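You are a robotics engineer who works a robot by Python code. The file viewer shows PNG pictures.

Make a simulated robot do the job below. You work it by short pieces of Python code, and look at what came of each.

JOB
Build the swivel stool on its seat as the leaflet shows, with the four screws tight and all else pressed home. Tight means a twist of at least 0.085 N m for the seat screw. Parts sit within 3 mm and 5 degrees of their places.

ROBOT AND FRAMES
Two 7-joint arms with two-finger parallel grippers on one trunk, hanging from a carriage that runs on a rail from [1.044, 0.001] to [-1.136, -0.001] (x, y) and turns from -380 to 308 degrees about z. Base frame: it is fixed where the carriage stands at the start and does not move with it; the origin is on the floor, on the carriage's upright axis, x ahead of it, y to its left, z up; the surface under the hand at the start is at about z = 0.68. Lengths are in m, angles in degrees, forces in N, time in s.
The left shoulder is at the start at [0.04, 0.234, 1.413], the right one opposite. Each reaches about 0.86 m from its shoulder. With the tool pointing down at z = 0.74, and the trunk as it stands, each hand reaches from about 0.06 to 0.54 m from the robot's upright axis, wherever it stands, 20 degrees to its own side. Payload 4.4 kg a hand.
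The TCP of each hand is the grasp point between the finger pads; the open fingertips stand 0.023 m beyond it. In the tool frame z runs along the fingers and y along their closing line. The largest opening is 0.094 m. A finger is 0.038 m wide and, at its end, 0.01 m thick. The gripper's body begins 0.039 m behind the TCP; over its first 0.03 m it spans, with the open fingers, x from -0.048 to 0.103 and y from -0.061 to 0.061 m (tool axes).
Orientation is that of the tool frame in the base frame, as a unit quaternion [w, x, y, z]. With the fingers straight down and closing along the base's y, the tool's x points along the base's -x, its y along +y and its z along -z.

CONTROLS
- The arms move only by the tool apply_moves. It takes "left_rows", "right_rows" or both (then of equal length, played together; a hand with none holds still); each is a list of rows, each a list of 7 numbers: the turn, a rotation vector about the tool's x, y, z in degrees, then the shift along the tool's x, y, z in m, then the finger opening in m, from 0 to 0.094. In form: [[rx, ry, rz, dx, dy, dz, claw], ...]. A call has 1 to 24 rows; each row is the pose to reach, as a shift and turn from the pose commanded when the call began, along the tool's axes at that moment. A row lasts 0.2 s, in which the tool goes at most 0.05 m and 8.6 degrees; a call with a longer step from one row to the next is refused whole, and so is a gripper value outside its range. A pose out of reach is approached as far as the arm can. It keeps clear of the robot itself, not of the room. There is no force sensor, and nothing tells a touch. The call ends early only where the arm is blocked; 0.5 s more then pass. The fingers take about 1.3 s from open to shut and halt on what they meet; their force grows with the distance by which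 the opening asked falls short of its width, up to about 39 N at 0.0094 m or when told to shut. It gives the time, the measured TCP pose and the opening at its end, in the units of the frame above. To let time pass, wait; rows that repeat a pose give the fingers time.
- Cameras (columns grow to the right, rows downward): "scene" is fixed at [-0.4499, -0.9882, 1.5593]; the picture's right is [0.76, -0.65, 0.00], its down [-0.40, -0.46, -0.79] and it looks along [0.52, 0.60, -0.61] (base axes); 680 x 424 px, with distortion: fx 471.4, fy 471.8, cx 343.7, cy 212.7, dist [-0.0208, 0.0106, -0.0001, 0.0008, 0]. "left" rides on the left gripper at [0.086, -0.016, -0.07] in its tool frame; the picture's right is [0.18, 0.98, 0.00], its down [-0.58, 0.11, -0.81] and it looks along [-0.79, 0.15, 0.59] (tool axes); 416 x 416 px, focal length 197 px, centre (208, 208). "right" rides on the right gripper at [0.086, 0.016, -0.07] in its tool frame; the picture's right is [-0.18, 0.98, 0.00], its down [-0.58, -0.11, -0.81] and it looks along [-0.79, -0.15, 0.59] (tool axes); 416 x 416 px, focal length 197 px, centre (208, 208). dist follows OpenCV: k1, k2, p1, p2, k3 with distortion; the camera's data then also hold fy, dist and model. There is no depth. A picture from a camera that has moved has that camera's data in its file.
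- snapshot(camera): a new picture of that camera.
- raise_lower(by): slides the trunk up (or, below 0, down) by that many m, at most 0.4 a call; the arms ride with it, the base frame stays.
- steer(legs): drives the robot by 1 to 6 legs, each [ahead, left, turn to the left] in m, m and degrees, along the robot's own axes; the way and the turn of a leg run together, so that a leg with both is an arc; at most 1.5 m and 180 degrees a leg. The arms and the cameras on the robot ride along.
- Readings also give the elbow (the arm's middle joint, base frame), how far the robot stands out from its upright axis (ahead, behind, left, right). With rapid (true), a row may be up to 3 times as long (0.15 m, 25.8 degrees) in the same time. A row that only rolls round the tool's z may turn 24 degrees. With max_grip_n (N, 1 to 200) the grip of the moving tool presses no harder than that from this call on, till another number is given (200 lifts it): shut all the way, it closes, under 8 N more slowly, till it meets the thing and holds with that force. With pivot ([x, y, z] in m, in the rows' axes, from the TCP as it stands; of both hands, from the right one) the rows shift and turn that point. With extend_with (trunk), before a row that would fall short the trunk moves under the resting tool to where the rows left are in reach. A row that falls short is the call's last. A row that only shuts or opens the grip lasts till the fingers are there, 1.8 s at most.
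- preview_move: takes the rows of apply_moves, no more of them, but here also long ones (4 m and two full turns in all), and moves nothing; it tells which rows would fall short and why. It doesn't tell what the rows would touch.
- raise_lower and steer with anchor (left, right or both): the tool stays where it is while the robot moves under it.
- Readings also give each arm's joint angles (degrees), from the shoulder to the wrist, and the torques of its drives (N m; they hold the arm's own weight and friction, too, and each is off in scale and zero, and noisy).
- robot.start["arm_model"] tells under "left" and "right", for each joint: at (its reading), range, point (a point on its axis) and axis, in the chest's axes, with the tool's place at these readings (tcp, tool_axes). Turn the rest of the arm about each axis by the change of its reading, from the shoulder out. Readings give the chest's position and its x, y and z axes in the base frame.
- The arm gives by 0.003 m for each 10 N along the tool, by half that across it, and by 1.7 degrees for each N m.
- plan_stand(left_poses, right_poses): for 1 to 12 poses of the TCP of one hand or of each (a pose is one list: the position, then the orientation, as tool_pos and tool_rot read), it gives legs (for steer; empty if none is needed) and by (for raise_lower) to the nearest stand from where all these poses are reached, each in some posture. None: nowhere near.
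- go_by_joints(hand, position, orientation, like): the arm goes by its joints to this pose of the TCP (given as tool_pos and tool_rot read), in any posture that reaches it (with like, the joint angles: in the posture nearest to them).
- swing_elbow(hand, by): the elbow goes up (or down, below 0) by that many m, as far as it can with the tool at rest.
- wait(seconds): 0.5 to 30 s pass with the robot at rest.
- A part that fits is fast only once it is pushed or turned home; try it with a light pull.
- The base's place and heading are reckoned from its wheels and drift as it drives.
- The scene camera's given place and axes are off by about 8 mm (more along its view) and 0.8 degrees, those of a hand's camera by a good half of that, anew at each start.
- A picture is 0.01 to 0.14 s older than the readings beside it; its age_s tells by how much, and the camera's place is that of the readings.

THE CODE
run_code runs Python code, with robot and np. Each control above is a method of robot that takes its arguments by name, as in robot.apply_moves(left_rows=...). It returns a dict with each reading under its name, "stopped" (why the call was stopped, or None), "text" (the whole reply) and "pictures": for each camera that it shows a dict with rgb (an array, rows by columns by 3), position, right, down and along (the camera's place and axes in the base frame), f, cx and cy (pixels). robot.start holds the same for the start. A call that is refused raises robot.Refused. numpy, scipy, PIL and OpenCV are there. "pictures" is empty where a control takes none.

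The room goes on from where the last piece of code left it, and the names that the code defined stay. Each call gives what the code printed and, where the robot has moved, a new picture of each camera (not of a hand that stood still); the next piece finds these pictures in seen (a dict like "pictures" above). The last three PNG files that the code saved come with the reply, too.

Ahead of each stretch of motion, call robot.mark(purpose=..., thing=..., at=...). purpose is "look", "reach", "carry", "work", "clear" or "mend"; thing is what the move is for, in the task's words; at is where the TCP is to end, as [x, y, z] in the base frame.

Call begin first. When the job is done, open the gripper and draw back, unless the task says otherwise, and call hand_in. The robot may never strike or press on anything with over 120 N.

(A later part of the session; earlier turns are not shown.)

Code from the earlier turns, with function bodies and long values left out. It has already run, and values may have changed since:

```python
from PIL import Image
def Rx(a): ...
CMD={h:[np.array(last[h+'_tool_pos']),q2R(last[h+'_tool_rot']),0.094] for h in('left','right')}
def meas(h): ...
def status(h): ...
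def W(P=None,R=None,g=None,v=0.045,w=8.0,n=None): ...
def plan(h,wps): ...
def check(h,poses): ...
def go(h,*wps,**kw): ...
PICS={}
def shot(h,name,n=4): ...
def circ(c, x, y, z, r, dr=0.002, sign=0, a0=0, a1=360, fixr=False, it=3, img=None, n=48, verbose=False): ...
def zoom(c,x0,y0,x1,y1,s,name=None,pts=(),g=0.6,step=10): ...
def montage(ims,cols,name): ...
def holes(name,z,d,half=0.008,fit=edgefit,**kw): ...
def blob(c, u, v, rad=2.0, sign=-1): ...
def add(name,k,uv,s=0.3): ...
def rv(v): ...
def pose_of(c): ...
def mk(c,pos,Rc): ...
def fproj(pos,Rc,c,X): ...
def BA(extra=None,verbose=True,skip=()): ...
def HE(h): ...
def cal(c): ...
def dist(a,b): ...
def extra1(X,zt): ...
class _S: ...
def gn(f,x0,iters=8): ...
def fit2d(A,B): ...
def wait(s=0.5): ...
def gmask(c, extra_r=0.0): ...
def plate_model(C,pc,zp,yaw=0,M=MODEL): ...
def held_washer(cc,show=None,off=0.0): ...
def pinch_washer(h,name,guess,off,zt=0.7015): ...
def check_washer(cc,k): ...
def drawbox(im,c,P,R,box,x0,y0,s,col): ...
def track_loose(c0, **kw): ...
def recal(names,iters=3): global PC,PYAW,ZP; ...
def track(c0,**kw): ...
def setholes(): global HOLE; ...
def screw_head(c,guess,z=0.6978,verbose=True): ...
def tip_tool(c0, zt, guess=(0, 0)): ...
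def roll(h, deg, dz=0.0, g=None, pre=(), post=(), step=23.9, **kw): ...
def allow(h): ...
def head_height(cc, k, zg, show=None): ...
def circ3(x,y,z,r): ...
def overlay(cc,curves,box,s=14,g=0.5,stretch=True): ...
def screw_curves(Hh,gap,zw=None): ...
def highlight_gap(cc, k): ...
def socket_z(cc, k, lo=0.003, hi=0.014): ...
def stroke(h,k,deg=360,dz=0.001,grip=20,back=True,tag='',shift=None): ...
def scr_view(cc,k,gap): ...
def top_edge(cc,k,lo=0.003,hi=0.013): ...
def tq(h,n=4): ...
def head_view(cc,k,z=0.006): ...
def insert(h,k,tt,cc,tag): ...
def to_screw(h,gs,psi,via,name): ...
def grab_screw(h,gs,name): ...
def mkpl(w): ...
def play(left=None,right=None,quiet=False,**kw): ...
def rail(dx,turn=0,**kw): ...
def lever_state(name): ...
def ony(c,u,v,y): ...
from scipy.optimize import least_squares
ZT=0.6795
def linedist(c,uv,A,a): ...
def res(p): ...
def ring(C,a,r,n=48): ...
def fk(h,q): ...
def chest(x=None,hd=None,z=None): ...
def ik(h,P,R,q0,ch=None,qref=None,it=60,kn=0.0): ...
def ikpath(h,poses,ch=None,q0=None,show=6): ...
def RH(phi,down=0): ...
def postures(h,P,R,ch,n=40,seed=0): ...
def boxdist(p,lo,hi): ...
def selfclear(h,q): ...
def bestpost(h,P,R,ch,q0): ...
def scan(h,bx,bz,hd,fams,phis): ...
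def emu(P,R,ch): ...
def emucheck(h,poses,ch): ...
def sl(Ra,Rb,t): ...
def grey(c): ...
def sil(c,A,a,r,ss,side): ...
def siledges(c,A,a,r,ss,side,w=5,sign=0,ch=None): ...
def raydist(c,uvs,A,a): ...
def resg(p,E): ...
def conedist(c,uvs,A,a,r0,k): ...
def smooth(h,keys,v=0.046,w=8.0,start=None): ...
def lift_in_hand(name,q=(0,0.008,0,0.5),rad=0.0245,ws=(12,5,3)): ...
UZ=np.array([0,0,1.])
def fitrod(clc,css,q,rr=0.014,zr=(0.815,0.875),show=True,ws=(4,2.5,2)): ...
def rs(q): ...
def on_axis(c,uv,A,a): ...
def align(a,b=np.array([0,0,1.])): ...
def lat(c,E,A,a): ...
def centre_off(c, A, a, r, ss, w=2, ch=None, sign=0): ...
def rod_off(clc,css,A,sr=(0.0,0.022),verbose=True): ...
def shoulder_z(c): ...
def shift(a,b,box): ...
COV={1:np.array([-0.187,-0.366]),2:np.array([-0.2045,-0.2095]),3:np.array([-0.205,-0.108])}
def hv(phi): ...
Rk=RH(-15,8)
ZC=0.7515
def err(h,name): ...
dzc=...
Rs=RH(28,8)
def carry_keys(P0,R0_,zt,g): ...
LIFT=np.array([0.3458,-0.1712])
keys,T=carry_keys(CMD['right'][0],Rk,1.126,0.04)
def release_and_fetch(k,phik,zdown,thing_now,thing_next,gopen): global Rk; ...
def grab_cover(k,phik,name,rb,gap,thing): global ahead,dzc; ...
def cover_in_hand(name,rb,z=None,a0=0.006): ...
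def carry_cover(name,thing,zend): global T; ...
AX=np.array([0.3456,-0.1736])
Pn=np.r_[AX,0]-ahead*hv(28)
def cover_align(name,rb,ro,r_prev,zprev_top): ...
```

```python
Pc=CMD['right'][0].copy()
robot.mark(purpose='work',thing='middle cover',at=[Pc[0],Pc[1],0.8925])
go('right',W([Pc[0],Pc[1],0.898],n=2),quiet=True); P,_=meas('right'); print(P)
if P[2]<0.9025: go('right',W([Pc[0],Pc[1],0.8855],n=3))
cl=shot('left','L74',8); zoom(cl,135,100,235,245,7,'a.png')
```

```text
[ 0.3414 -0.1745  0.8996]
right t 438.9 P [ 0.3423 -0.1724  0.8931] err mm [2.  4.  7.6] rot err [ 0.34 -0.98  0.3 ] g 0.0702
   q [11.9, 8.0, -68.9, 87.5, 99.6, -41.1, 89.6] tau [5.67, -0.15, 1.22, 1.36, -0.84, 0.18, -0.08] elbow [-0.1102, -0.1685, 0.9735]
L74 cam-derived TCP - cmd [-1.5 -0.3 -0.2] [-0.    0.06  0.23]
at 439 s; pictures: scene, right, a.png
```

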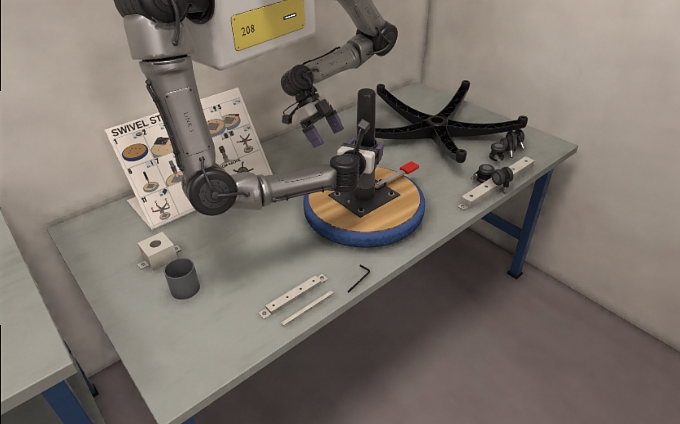

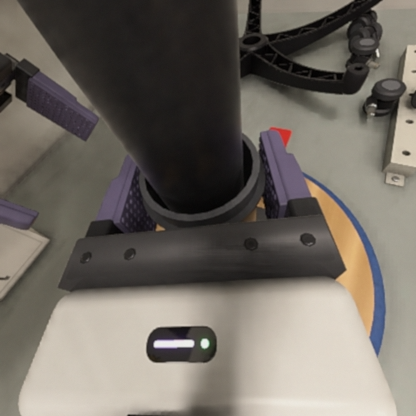

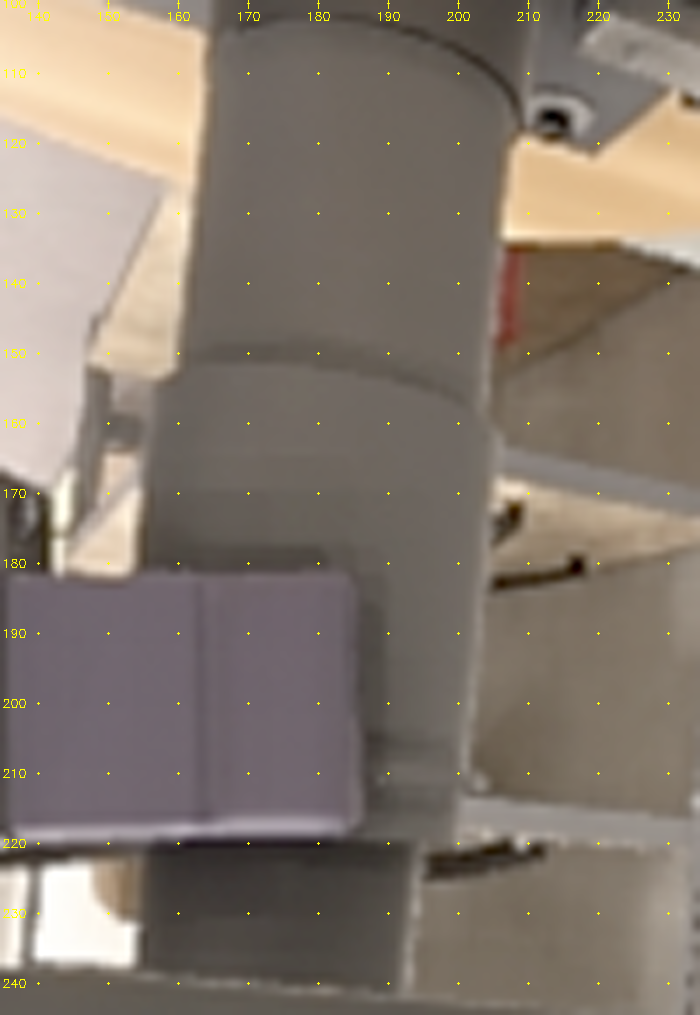

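```python
if release_and_fetch(3,0,0.8905,'middle cover','large cover',0.086):
    cr=shot('right','C3a',8); c=cal(cr)
    r3=circ(c,*COV[3],ZC,0.031,0.004,1,verbose=True); r3=circ(c,r3[0],r3[1],ZC,0.032,0.002,1,verbose=True); rb=circ(c,r3[0],r3[1],ZT,0.0352,0.005,1,a0=120,a1=250,verbose=True)
    Image.fromarray(overlay(c,[ring(np.r_[r3[:2],ZC],UZ,r3[2]),ring(np.r_[rb[:2],ZT],UZ,rb[2])],(140,100,280,240),6)).save('a.png')
    if np.linalg.norm(r3[:2]-COV[3])<0.006 and r3[3]<0.2:
        COV[3]=r3[:2]
        if grab_cover(3,0,'C3',0.0322,0.083,'large cover'):
            d=carry_cover('C3','large cover',0.954); cover_in_hand('C3d',0.0322)
```

```text
every row is in reach
right t 443.3 P [-0.2673 -0.1123  0.7824] err mm [ 0.2 -0.8 -2.6] rot err [-0.09 -0.3  -0.08] g 0.0858
   q [-36.0, 46.2, -18.0, 64.6, 144.2, -85.6, 24.6] tau [-5.02, 11.38, 2.05, 1.19, 0.34, -1.02, -0.04] elbow [-0.3849, 0.0078, 1.1038]
C3a cam-derived TCP - cmd [ 1.2 -0.6 -2.4] [-0.04 -0.22 -0.12]
circle -0.2056 -0.1098 r 0.0320 res 0.12
circle -0.2055 -0.1098 r 0.0320 res 0.09
circle -0.2050 -0.1098 r 0.0357 res 0.04
every row is in reach
C3b cam-derived TCP - cmd [ 2.2 -0.1 -1.4] [ 0.07 -0.19 -0.02]
circle -0.2035 -0.1102 r 0.0323 res 0.10
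C3b ahead 6.4 left -1.6 up 17.6
right t 445.9 P [-0.21   -0.1077  0.7341] err mm [ 2.   1.7 -0.9] rot err [ 0.08 -0.13 -0.09] g 0.0707
   q [-29.2, 38.2, -21.8, 58.2, 138.8, -83.4, 23.7] tau [-4.18, 10.07, 1.76, 1.36, 0.39, -1.05, -0.07] elbow [-0.3414, 0.0024, 1.0599]
C3c cam-derived TCP - cmd [ 2.2 -0.1 -1.4] [ 0.07 -0.19 -0.02]
circle -0.2034 -0.1081 r 0.0324 res 0.08
C3c ahead 6.5 left 0.5 up 17.6
every row is in reach
right t 450.1 P [ 0.3379 -0.1747  1.1219] err mm [-1.7  2.4  0.5] rot err [ 0.04 -0.22 -0.1 ] g 0.0707
   q [23.6, 7.6, -67.7, 122.1, 66.8, -46.6, 148.0] tau [9.72, -5.5, 3.73, 7.07, 0.5, 0.83, -0.1] elbow [-0.098, -0.2436, 1.001]
C3d cam-derived TCP - cmd [-1.9  2.4  2.5] [ 0.01 -0.12  0.06]
T-P mm [ 2.2  0.4 -0.5]
circle 0.3434 -0.1712 r 0.0323 res 0.06
C3d ahead 6.5 left 0.5 up 17.6
at 450 s; pictures: scene, right, a.png
```

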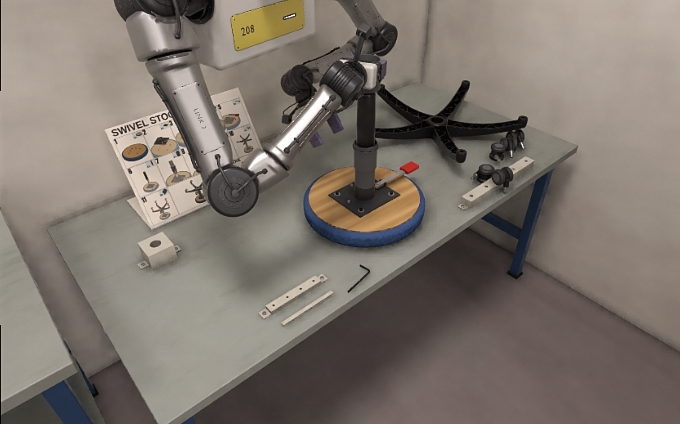

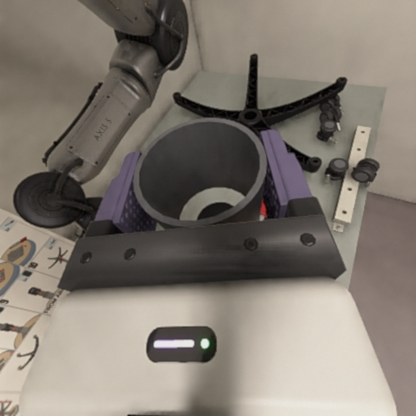

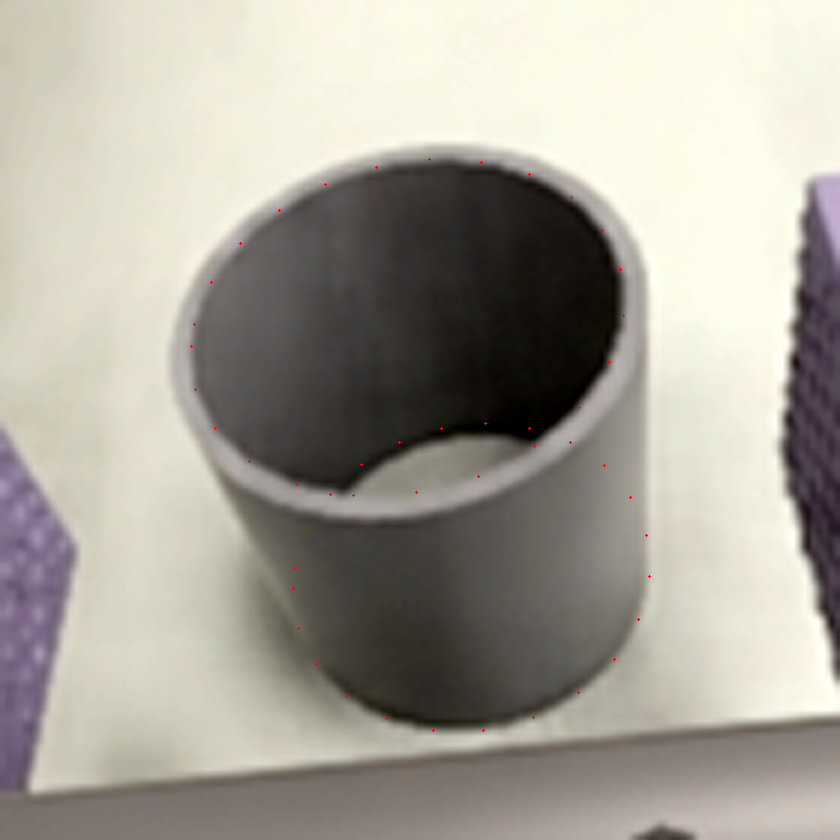

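```python
Pn=np.r_[AX+[0.0004,0.0002],0]-ahead*hv(28)
robot.mark(purpose='work',thing='large cover',at=[Pn[0],Pn[1],0.953])
go('right',W([Pn[0],Pn[1],1.10],n=1),W([Pn[0],Pn[1],0.985],n=3),W([Pn[0],Pn[1],0.9655],n=1))
cr=shot('right','C3e',8); cl=shot('left','LC3e',8); c=cal(cr); P,R=pose_of(cr)
X,ah_,lf=cover_in_hand('C3e',0.0322); clc=cal(cl); A=np.r_[LIFT+[0.002,0],0]
o1=centre_off(clc,A,UZ,0.032,np.arange(0.862,0.89,0.003),w=3); o2=centre_off(clc,A,UZ,0.0354,np.arange(0.916,0.924,0.001),w=3)
print('left cam: lower %.2f (r %.1f)  held %.2f (r %.1f)'%(o1[0]*1000,o1[1]*1000,o2[0]*1000,o2[1]*1000))
q=X[:2].copy()
for w in(10,4,2.5):
    E=np.vstack([siledges(c,np.r_[q,P[2]],UZ,0.0245,np.arange(0.03,0.05,0.001),s_,w=w,sign=1) for s_ in(-1,1)])
    r=least_squares(lambda q:raydist(c,E,np.r_[q,1.],UZ)-0.0245,q,loss='soft_l1',f_scale=0.0002); q=r.x
d=X[:2]-q; print('right cam: cover - lift, ahead %.1f left %.1f'%(d@hv(28)[:2]*1000,d@hv(118)[:2]*1000),'res',(r.fun.std()*1000).round(2))
zoom(cl,135,150,225,245,9,'a.png',pts=np.vstack([o1[3],o2[3]])); zoom(cr,100,20,300,240,4,'b.png',pts=E,step=50)
```

```text
right t 451.5 P [ 0.3391 -0.1732  0.9665] err mm [-1.1  3.3  1. ] rot err [ 0.04 -0.22 -0.1 ] g 0.0707
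   q [16.1, 10.8, -71.6, 101.5, 87.7, -37.8, 110.5] tau [9.32, -5.8, 2.65, 8.33, 0.55, 0.22, -0.04] elbow [-0.1237, -0.1961, 0.9828]
C3e cam-derived TCP - cmd [-0.7  2.1  1.6] [ 0.19 -0.24 -0.04]
LC3e cam-derived TCP - cmd [-2.2 -0.7  0.7] [0.06 0.04 0.23]
circle 0.3449 -0.1703 r 0.0323 res 0.07
C3e ahead 6.6 left 0.5 up 17.6
left cam: lower 2.59 (r 32.2)  held 2.69 (r 35.4)
right cam: cover - lift, ahead -3.9 left -0.0 res 0.24
at 452 s; pictures: scene, right, a.png, b.png
```

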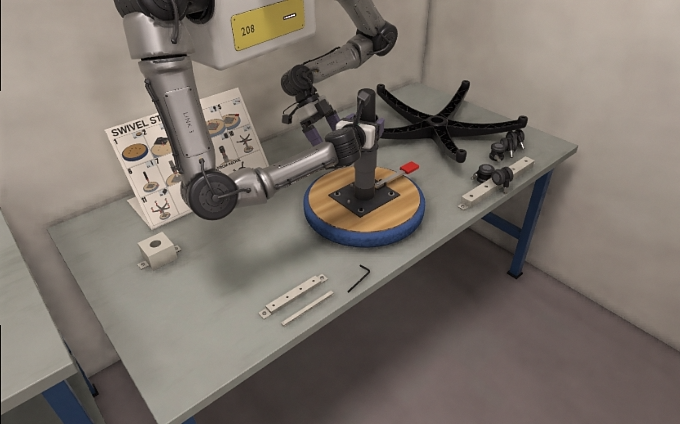

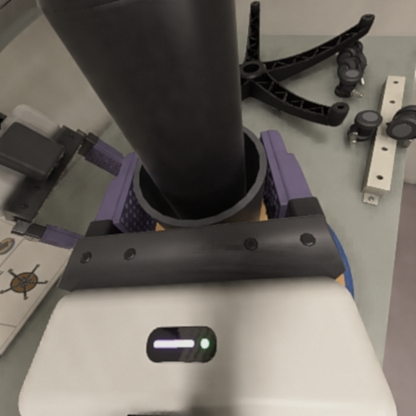

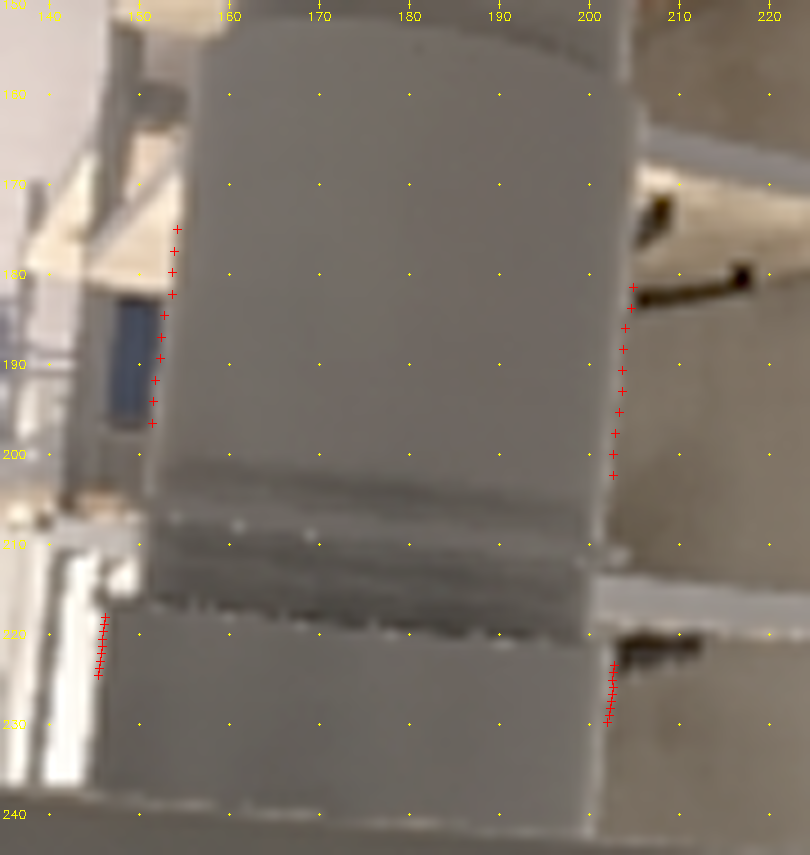

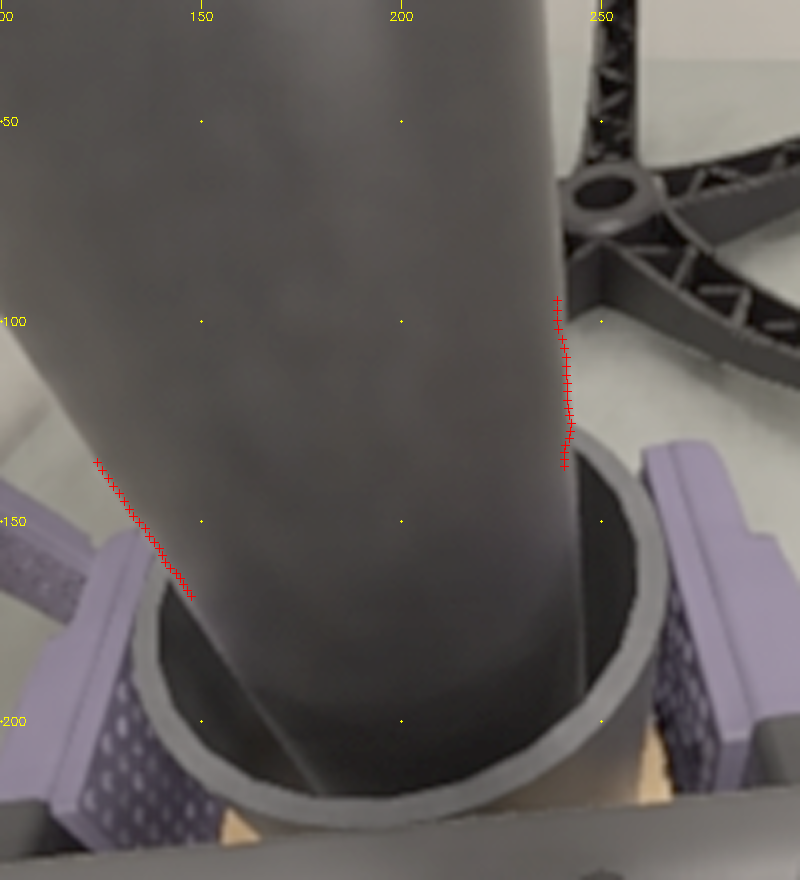

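```python
Pc=CMD['right'][0].copy()
robot.mark(purpose='work',thing='large cover',at=[Pc[0],Pc[1],0.953])
go('right',W([Pc[0],Pc[1],0.958],n=2),quiet=True); P,_=meas('right'); print(P)
if P[2]<0.9615: go('right',W([Pc[0],Pc[1],0.9465],n=3))
cl=shot('left','L75',8); zoom(cl,135,100,235,245,6,'a.png')
zoom(PICS['C1f'],155,15,400,175,6,'b.png'); zoom(PICS['C1d'],165,25,380,175,7,'c.png')
```

```text
[ 0.3404 -0.1733  0.9647]
L75 cam-derived TCP - cmd [-2.1 -0.9  0.6] [0.05 0.04 0.22]
at 452 s; pictures: scene, right, a.png, b.png, c.png
```

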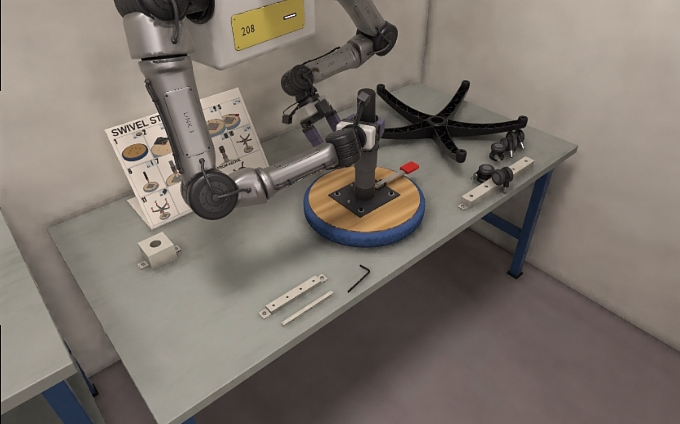

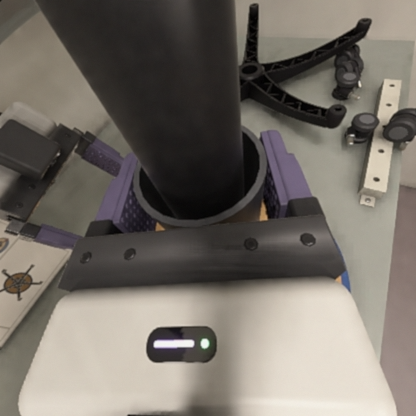

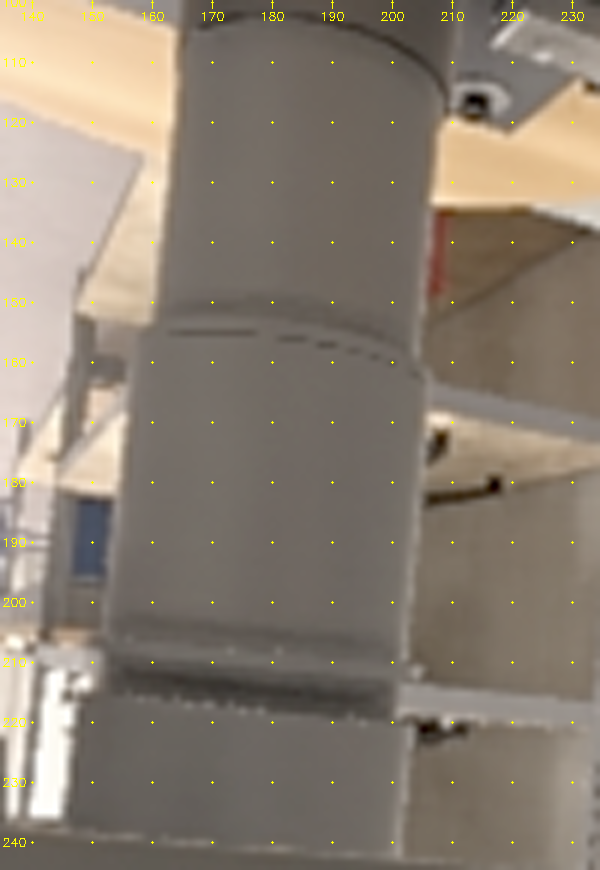

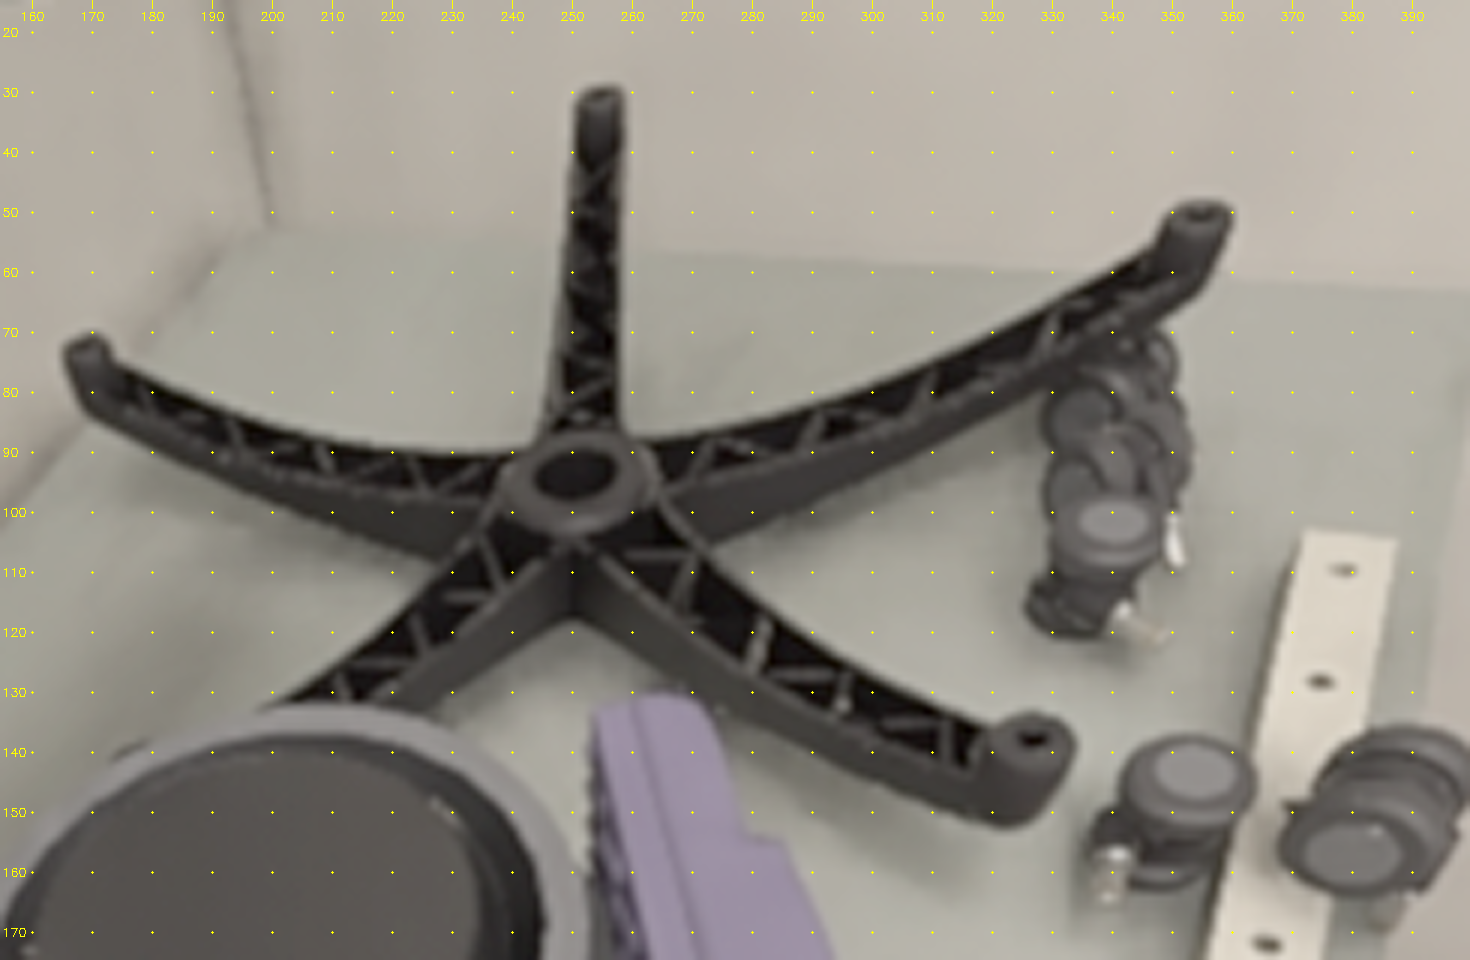

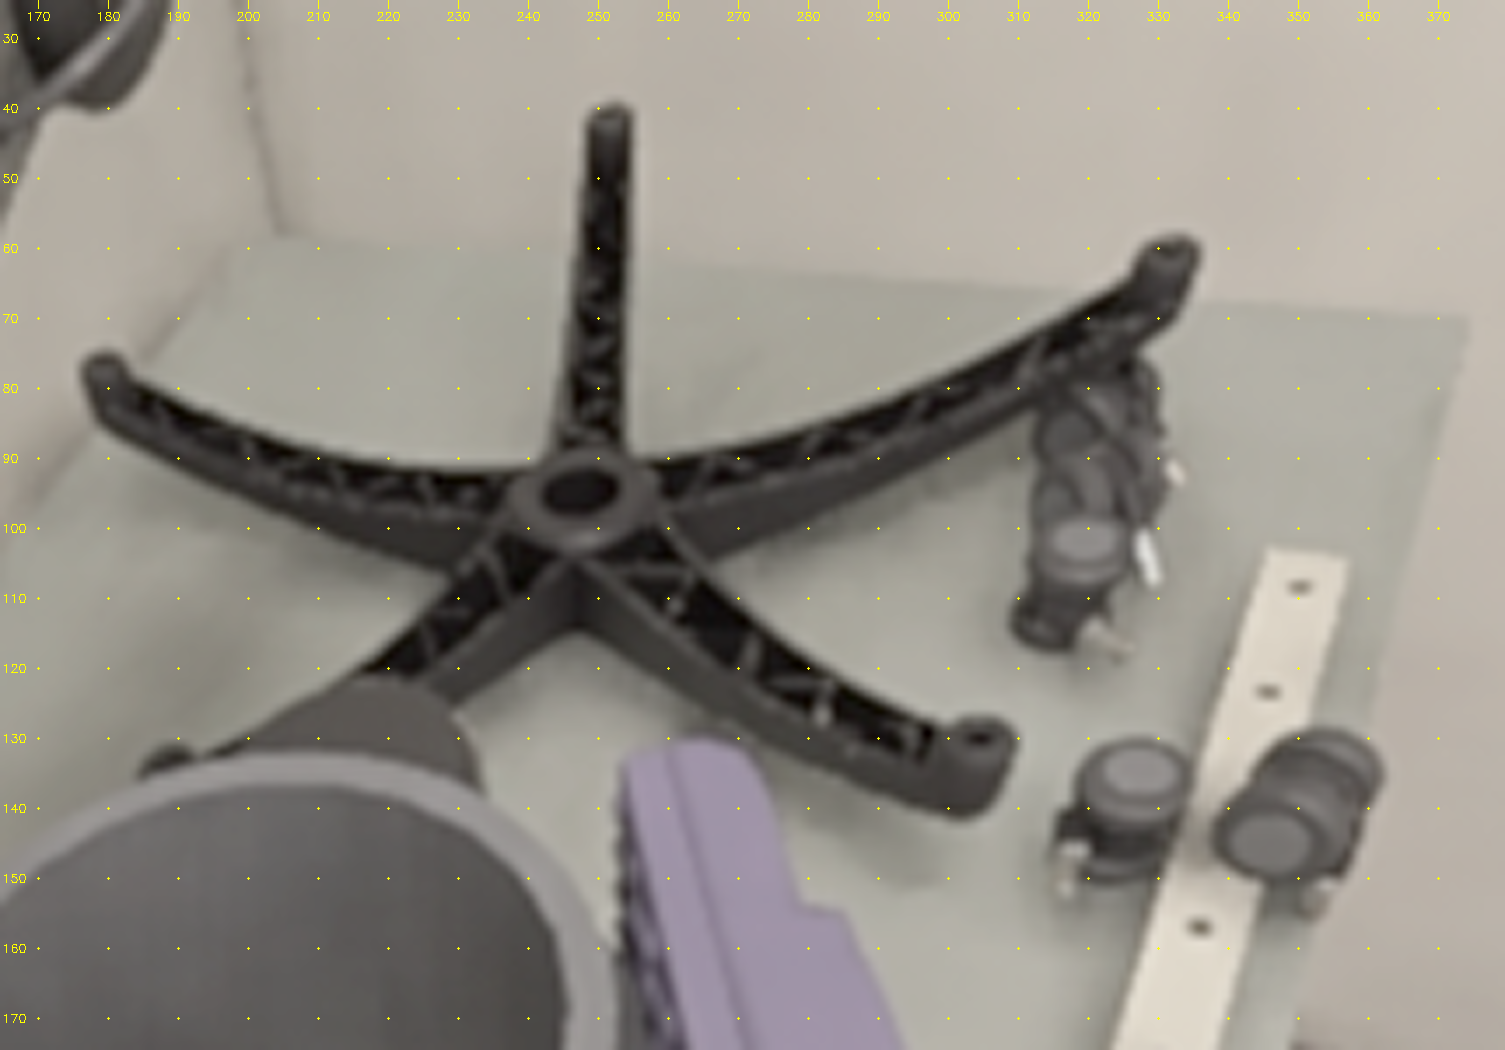

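```python
s=shot('scene','S_c3',24); css=cal(s); A=np.r_[LIFT,0]; pts=[]
for nm,z0,z1,r_ in[('cover1',0.785,0.82,0.0286),('cover2',0.845,0.885,0.032),('cover3',0.912,0.93,0.0354),('lift',1.0,1.02,0.024)]:
    L=[]
    for s_ in(-1,1):
        E=siledges(css,A,UZ,r_,np.arange(z0,z1,0.002),s_,w=1.5,sign=1); L.append(-np.median(lat(css,E,A,UZ))*1000); pts.append(E)
    print(nm,np.round(L,2),'mid %.2f'%np.mean(L),'r',r_)
zoom(s,340,110,395,195,14,'a.png',pts=np.vstack(pts))
cr=shot('right','C3f',8); X,ah_,lf=cover_in_hand('C3f',0.0322); status('right')
Image.fromarray(np.hstack([np.array(zoom(PICS[n],140,140,215,245,7,None,g=0.4)) for n in('L74','LC3e','L75')])).save('b.png')
Image.fromarray(np.hstack([np.array(zoom(PICS[n],120,110,290,240,4,None,g=0.35)) for n in('C3e','C3f')])).save('c.png')
```

```text
cover1 [-27.46  29.17] mid 0.85 r 0.0286
cover2 [-33.38  33.38] mid 0.00 r 0.032
cover3 [-37.83  37.42] mid -0.21 r 0.0354
lift [-22.97  24.  ] mid 0.52 r 0.024
C3f cam-derived TCP - cmd [1.7 2.  8.3] [-0.5  -0.84 -0.2 ]
circle 0.3467 -0.1701 r 0.0323 res 0.05
C3f ahead 6.6 left 0.7 up 17.6
right t 452.3 P [ 0.3404 -0.1733  0.9647] err mm [0.2 3.2 6.7] rot err [-0.56 -0.87 -0.12] g 0.0707
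   q [15.9, 10.7, -71.4, 101.0, 88.4, -37.8, 108.7] tau [5.77, -1.08, 1.13, 1.26, -0.34, -0.44, 0.23] elbow [-0.1249, -0.1977, 0.9806]
at 452 s; pictures: a.png, b.png, c.png
```

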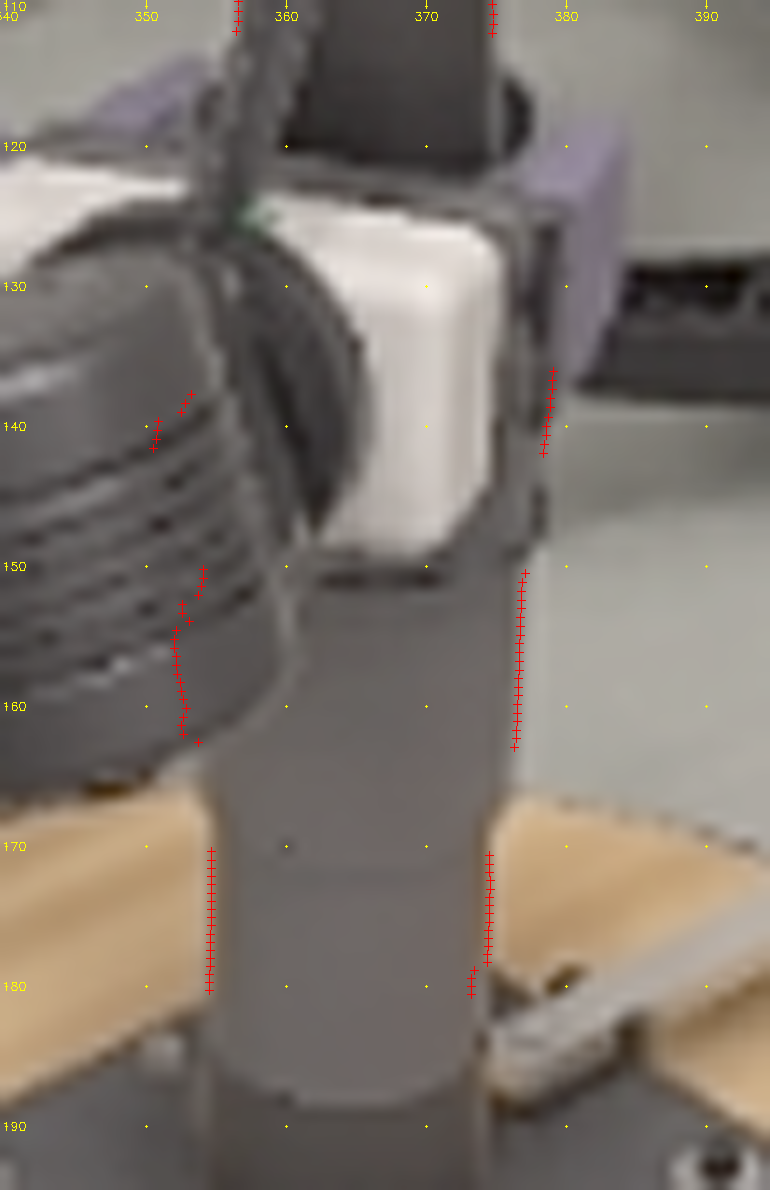

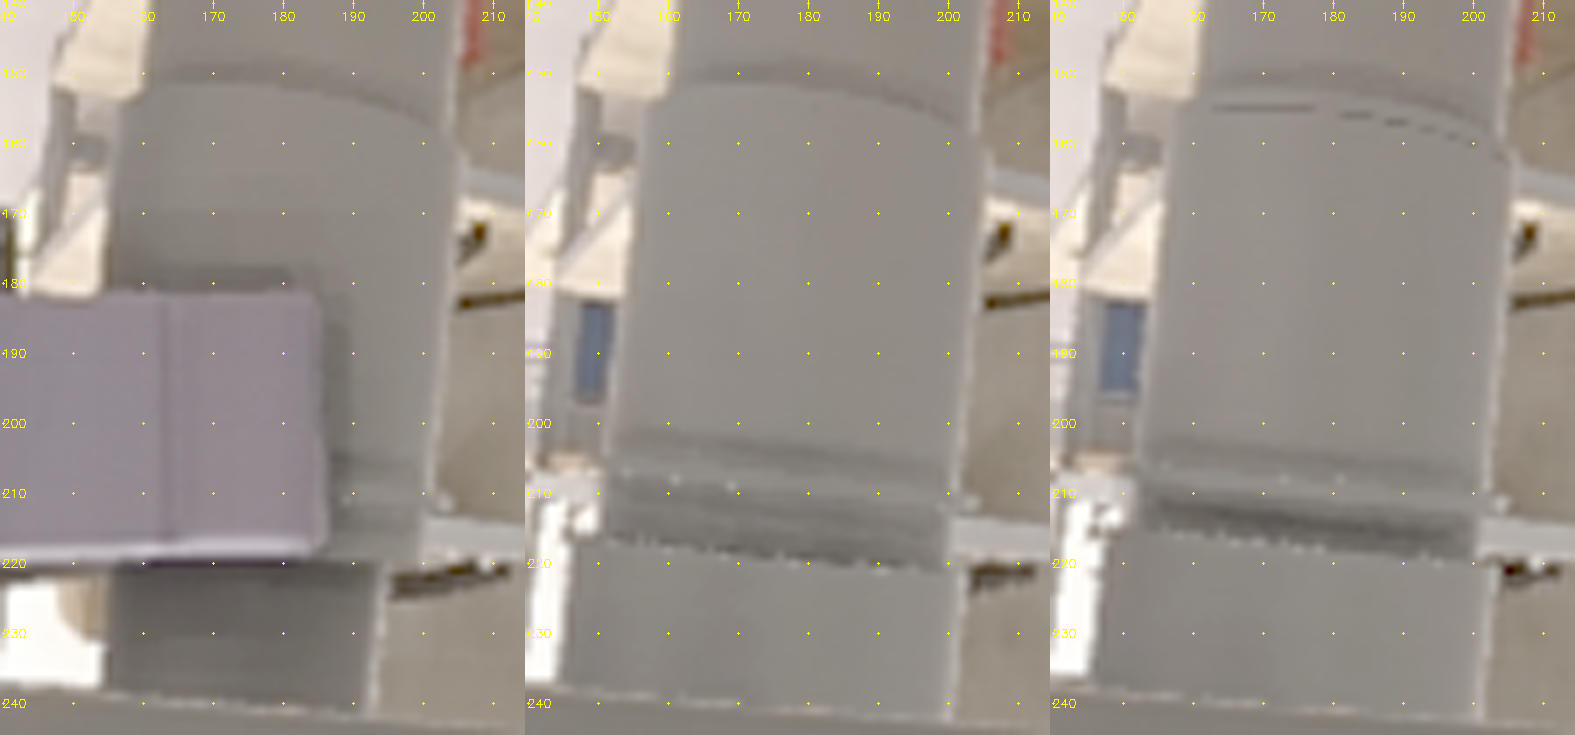

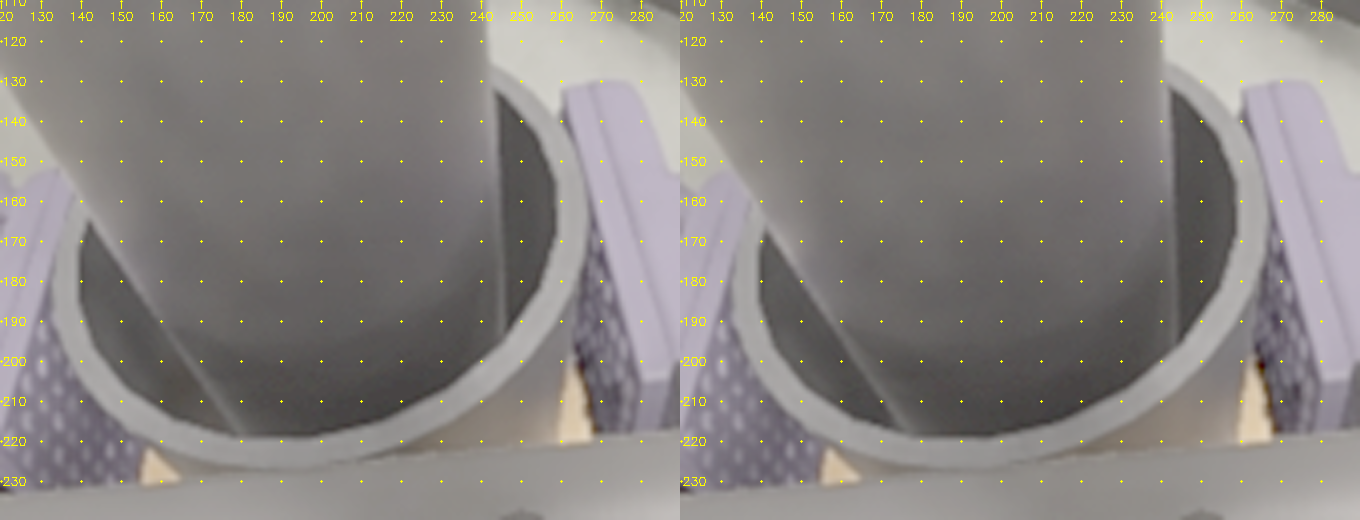

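```python
Pc=CMD['right'][0].copy()
robot.mark(purpose='mend',thing='large cover',at=[Pc[0],Pc[1]-0.0012,0.953])
go('right',W([Pc[0],Pc[1]-0.0004,0.9635],n=1),W([Pc[0],Pc[1]-0.0013,0.9628],n=1),W([Pc[0],Pc[1]-0.0013,0.958],n=2)); P,_=meas('right')
if P[2]<0.9618:
    robot.mark(purpose='work',thing='large cover',at=[Pc[0],Pc[1]-0.0012,0.953])
    go('right',W([Pc[0],Pc[1]-0.0009,0.9465],n=3))
cl=shot('left','L76',8); zoom(cl,135,100,235,245,6,'a.png',g=0.45)
```

```text
right t 453.4 P [ 0.3407 -0.176   0.9637] err mm [0.5 1.8 5.7] rot err [ 0.95 -0.49  0.01] g 0.0707
   q [15.9, 10.5, -71.0, 100.5, 89.5, -38.3, 109.1] tau [7.85, -1.34, 1.29, 2.58, -1.08, -0.21, -0.43] elbow [-0.1232, -0.1975, 0.9837]
L76 cam-derived TCP - cmd [-2.3 -0.8  0.7] [0.06 0.04 0.22]
at 453 s; pictures: scene, right, a.png
```

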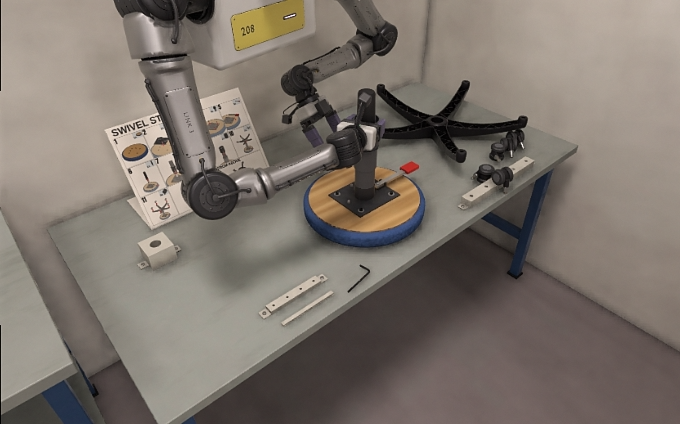

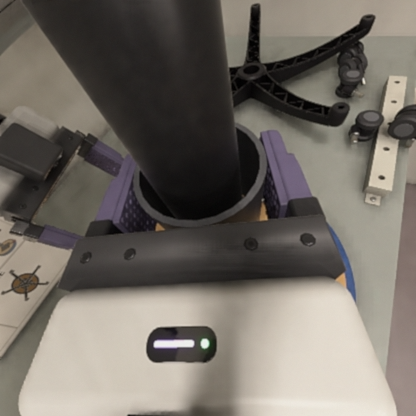

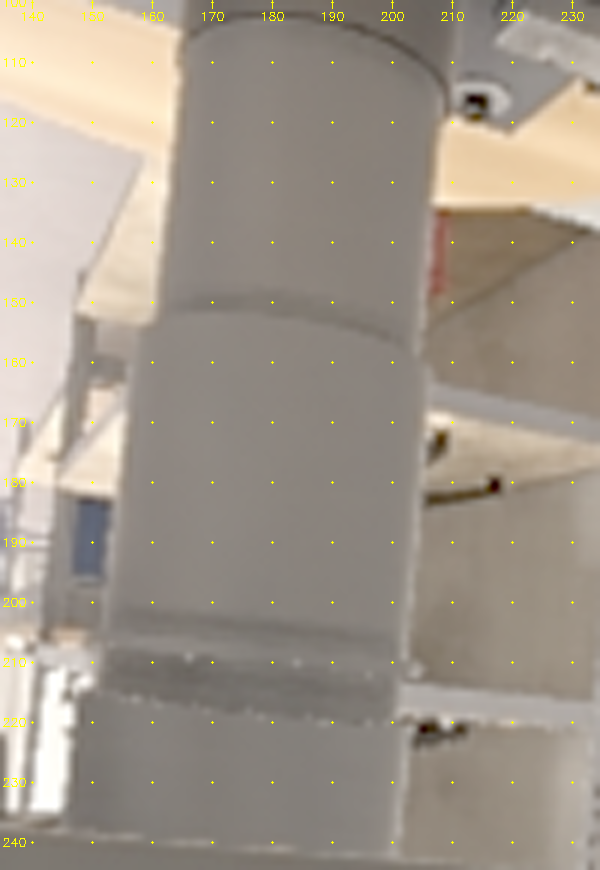

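```python
Pc=CMD['right'][0].copy()
go('right',W([Pc[0],Pc[1]+0.0004,0.9605],n=1),W([Pc[0],Pc[1]+0.0012,0.9605],n=2)); P,_=meas('right')
shot('right','C3g',6); print(pose_of(PICS['C3g'])[0],[pose_of(PICS[n])[0].round(4) for n in('C3e','C3f')])
cl=shot('left','L77',8); zoom(cl,135,100,235,245,6,'a.png',g=0.45)
```

```text
right t 454.2 P [ 0.3403 -0.176   0.965 ] err mm [0.1 0.6 4.5] rot err [ 0.51 -0.43 -0.04] g 0.0707
   q [15.9, 10.6, -71.2, 100.8, 89.0, -38.2, 109.3] tau [7.26, -2.39, 1.76, 4.5, -0.26, -0.05, -0.29] elbow [-0.1245, -0.1947, 0.9801]
C3g cam-derived TCP - cmd [ 1.  -0.1  5.2] [ 0.64 -0.49 -0.08]
[ 0.34079132 -0.17632537  0.96536441] [array([ 0.3393, -0.1738,  0.9668]), array([ 0.3412, -0.1739,  0.9655])]
L77 cam-derived TCP - cmd [-2.2 -0.9  0.8] [0.04 0.05 0.23]
at 454 s; pictures: scene, a.png
```

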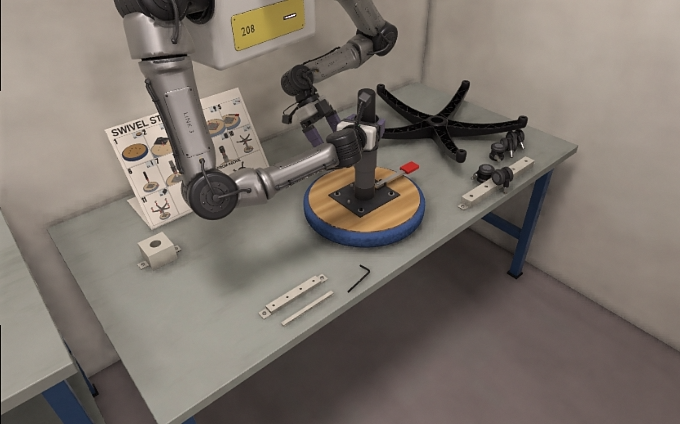

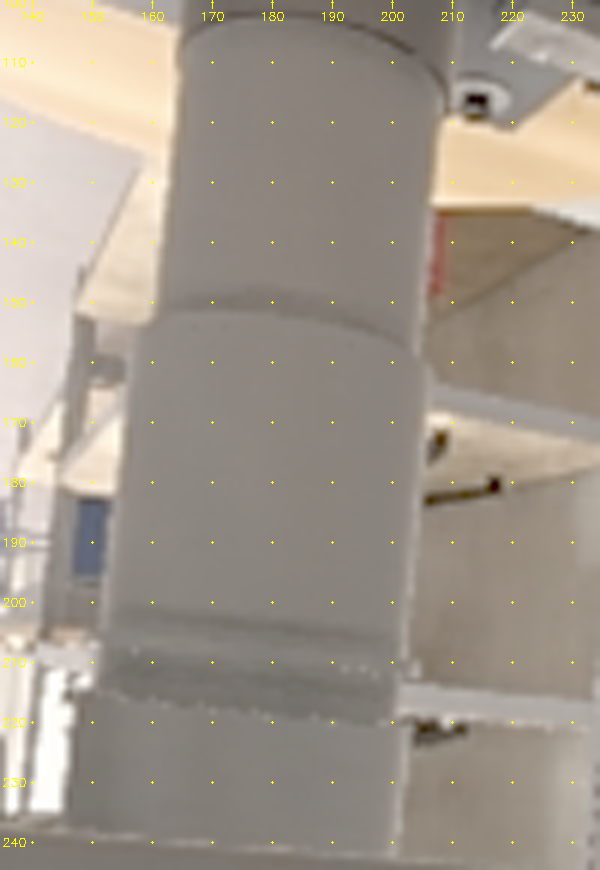

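```python
Pc=CMD['right'][0].copy(); Rt=Rx(0.7)@Rs
go('right',W([Pc[0],Pc[1],0.9617],Rt,n=2)); P,_=meas('right')
shot('right','C3h',6); print(pose_of(PICS['C3h'])[0])
cl=shot('left','L78',8); zoom(cl,135,100,235,245,6,'a.png',g=0.45)
```

```text
right t 455.1 P [ 0.3402 -0.1756  0.9649] err mm [-0.   1.   3.2] rot err [ 0.37 -0.29 -0.01] g 0.0707
   q [15.8, 10.6, -71.1, 100.8, 89.2, -38.2, 109.6] tau [8.46, -4.61, 2.27, 6.13, 0.29, -0.13, -0.12] elbow [-0.1228, -0.1954, 0.9801]
C3h cam-derived TCP - cmd [0.7 0.9 4. ] [ 0.45 -0.42  0.05]
[ 0.34058724 -0.17561264  0.96527525]
L78 cam-derived TCP - cmd [-2.1 -0.8  0.9] [0.05 0.05 0.23]
at 455 s; pictures: scene, right, a.png
```

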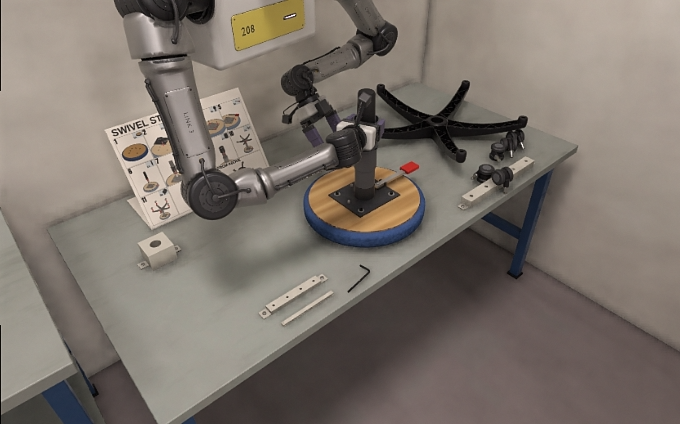

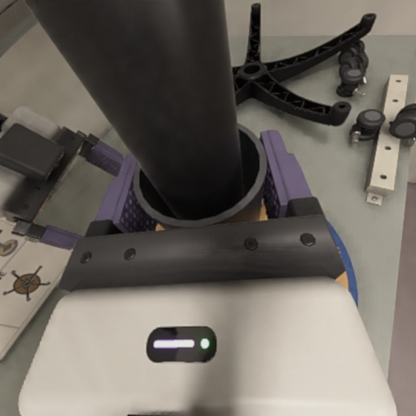

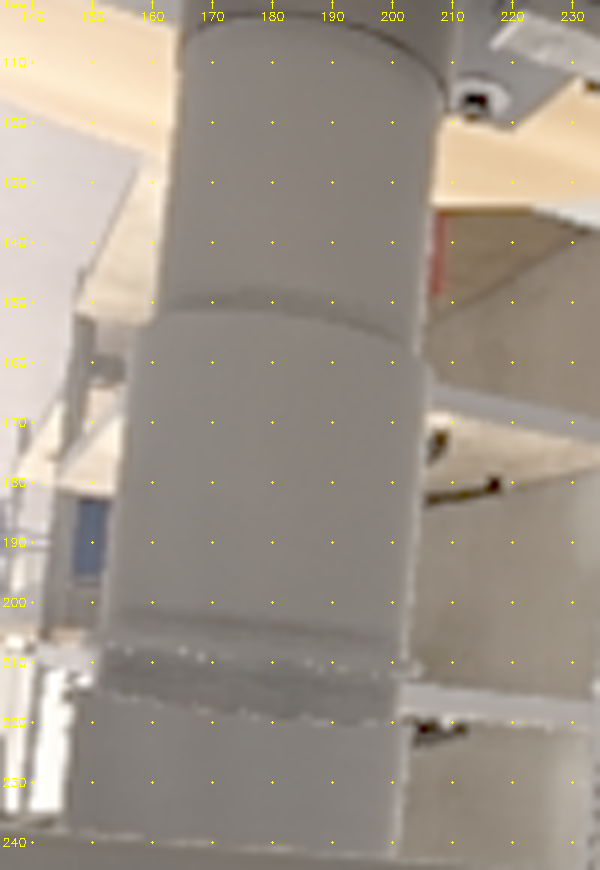

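```python
def pair(n):
    c=cal(PICS[n]); A=np.r_[LIFT+[0.002,0],0]; out=[]
    for r_,zs in[(0.032,np.arange(0.868,0.890,0.001)),(0.0354,np.arange(0.916,0.926,0.0005))]:
        for s_ in(-1,1):
            E=siledges(c,A,UZ,r_,zs,s_,w=4); out.append(-np.median(lat(c,E,A,UZ))*1000)
    print(n,np.round(out,2),'lower mid %.2f held mid %.2f'%((out[0]+out[1])/2,(out[2]+out[3])/2))
for n in('LC3e','L75','L76','L77','L78'): pair(n)
for n in('C3e','C3f','C3g','C3h'):
    P,R=pose_of(PICS[n]); b=P+R@(Rs.T@(0.0066*hv(28)+[0,0,-0.0544])); ax=R@Rs.T@UZ; print(n,'bottom',(b*1000).round(2),'lean',np.degrees(ax[:2]).round(2))
Image.fromarray(np.vstack([np.array(zoom(PICS[n],138,198,212,230,18,None,g=0.5)) for n in('LC3e','L78')])).save('a.png')
s=shot('scene','S_c3b',24); zoom(s,355,135,390,175,25,'b.png')
```

```text
LC3e [-29.56  35.09 -32.71  38.56] lower mid 2.77 held mid 2.92
L75 [-30.33  34.26 -33.36  37.39] lower mid 1.96 held mid 2.02
L76 [-30.46  34.5  -32.97  37.74] lower mid 2.02 held mid 2.39
L77 [-30.2   34.73 -32.97  37.74] lower mid 2.26 held mid 2.38
L78 [-30.46  34.61 -33.1   37.86] lower mid 2.08 held mid 2.38
C3e bottom [ 345.38 -170.59  912.44] lean [-0.23 -0.11]
C3f bottom [ 347.82 -171.28  911.16] lean [-0.85  0.53]
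C3g bottom [ 347.06 -172.69  911.05] lean [-0.46 -0.58]
C3h bottom [ 346.75 -171.46  910.98] lean [-0.36 -1.11]
at 455 s; pictures: a.png, b.png
```

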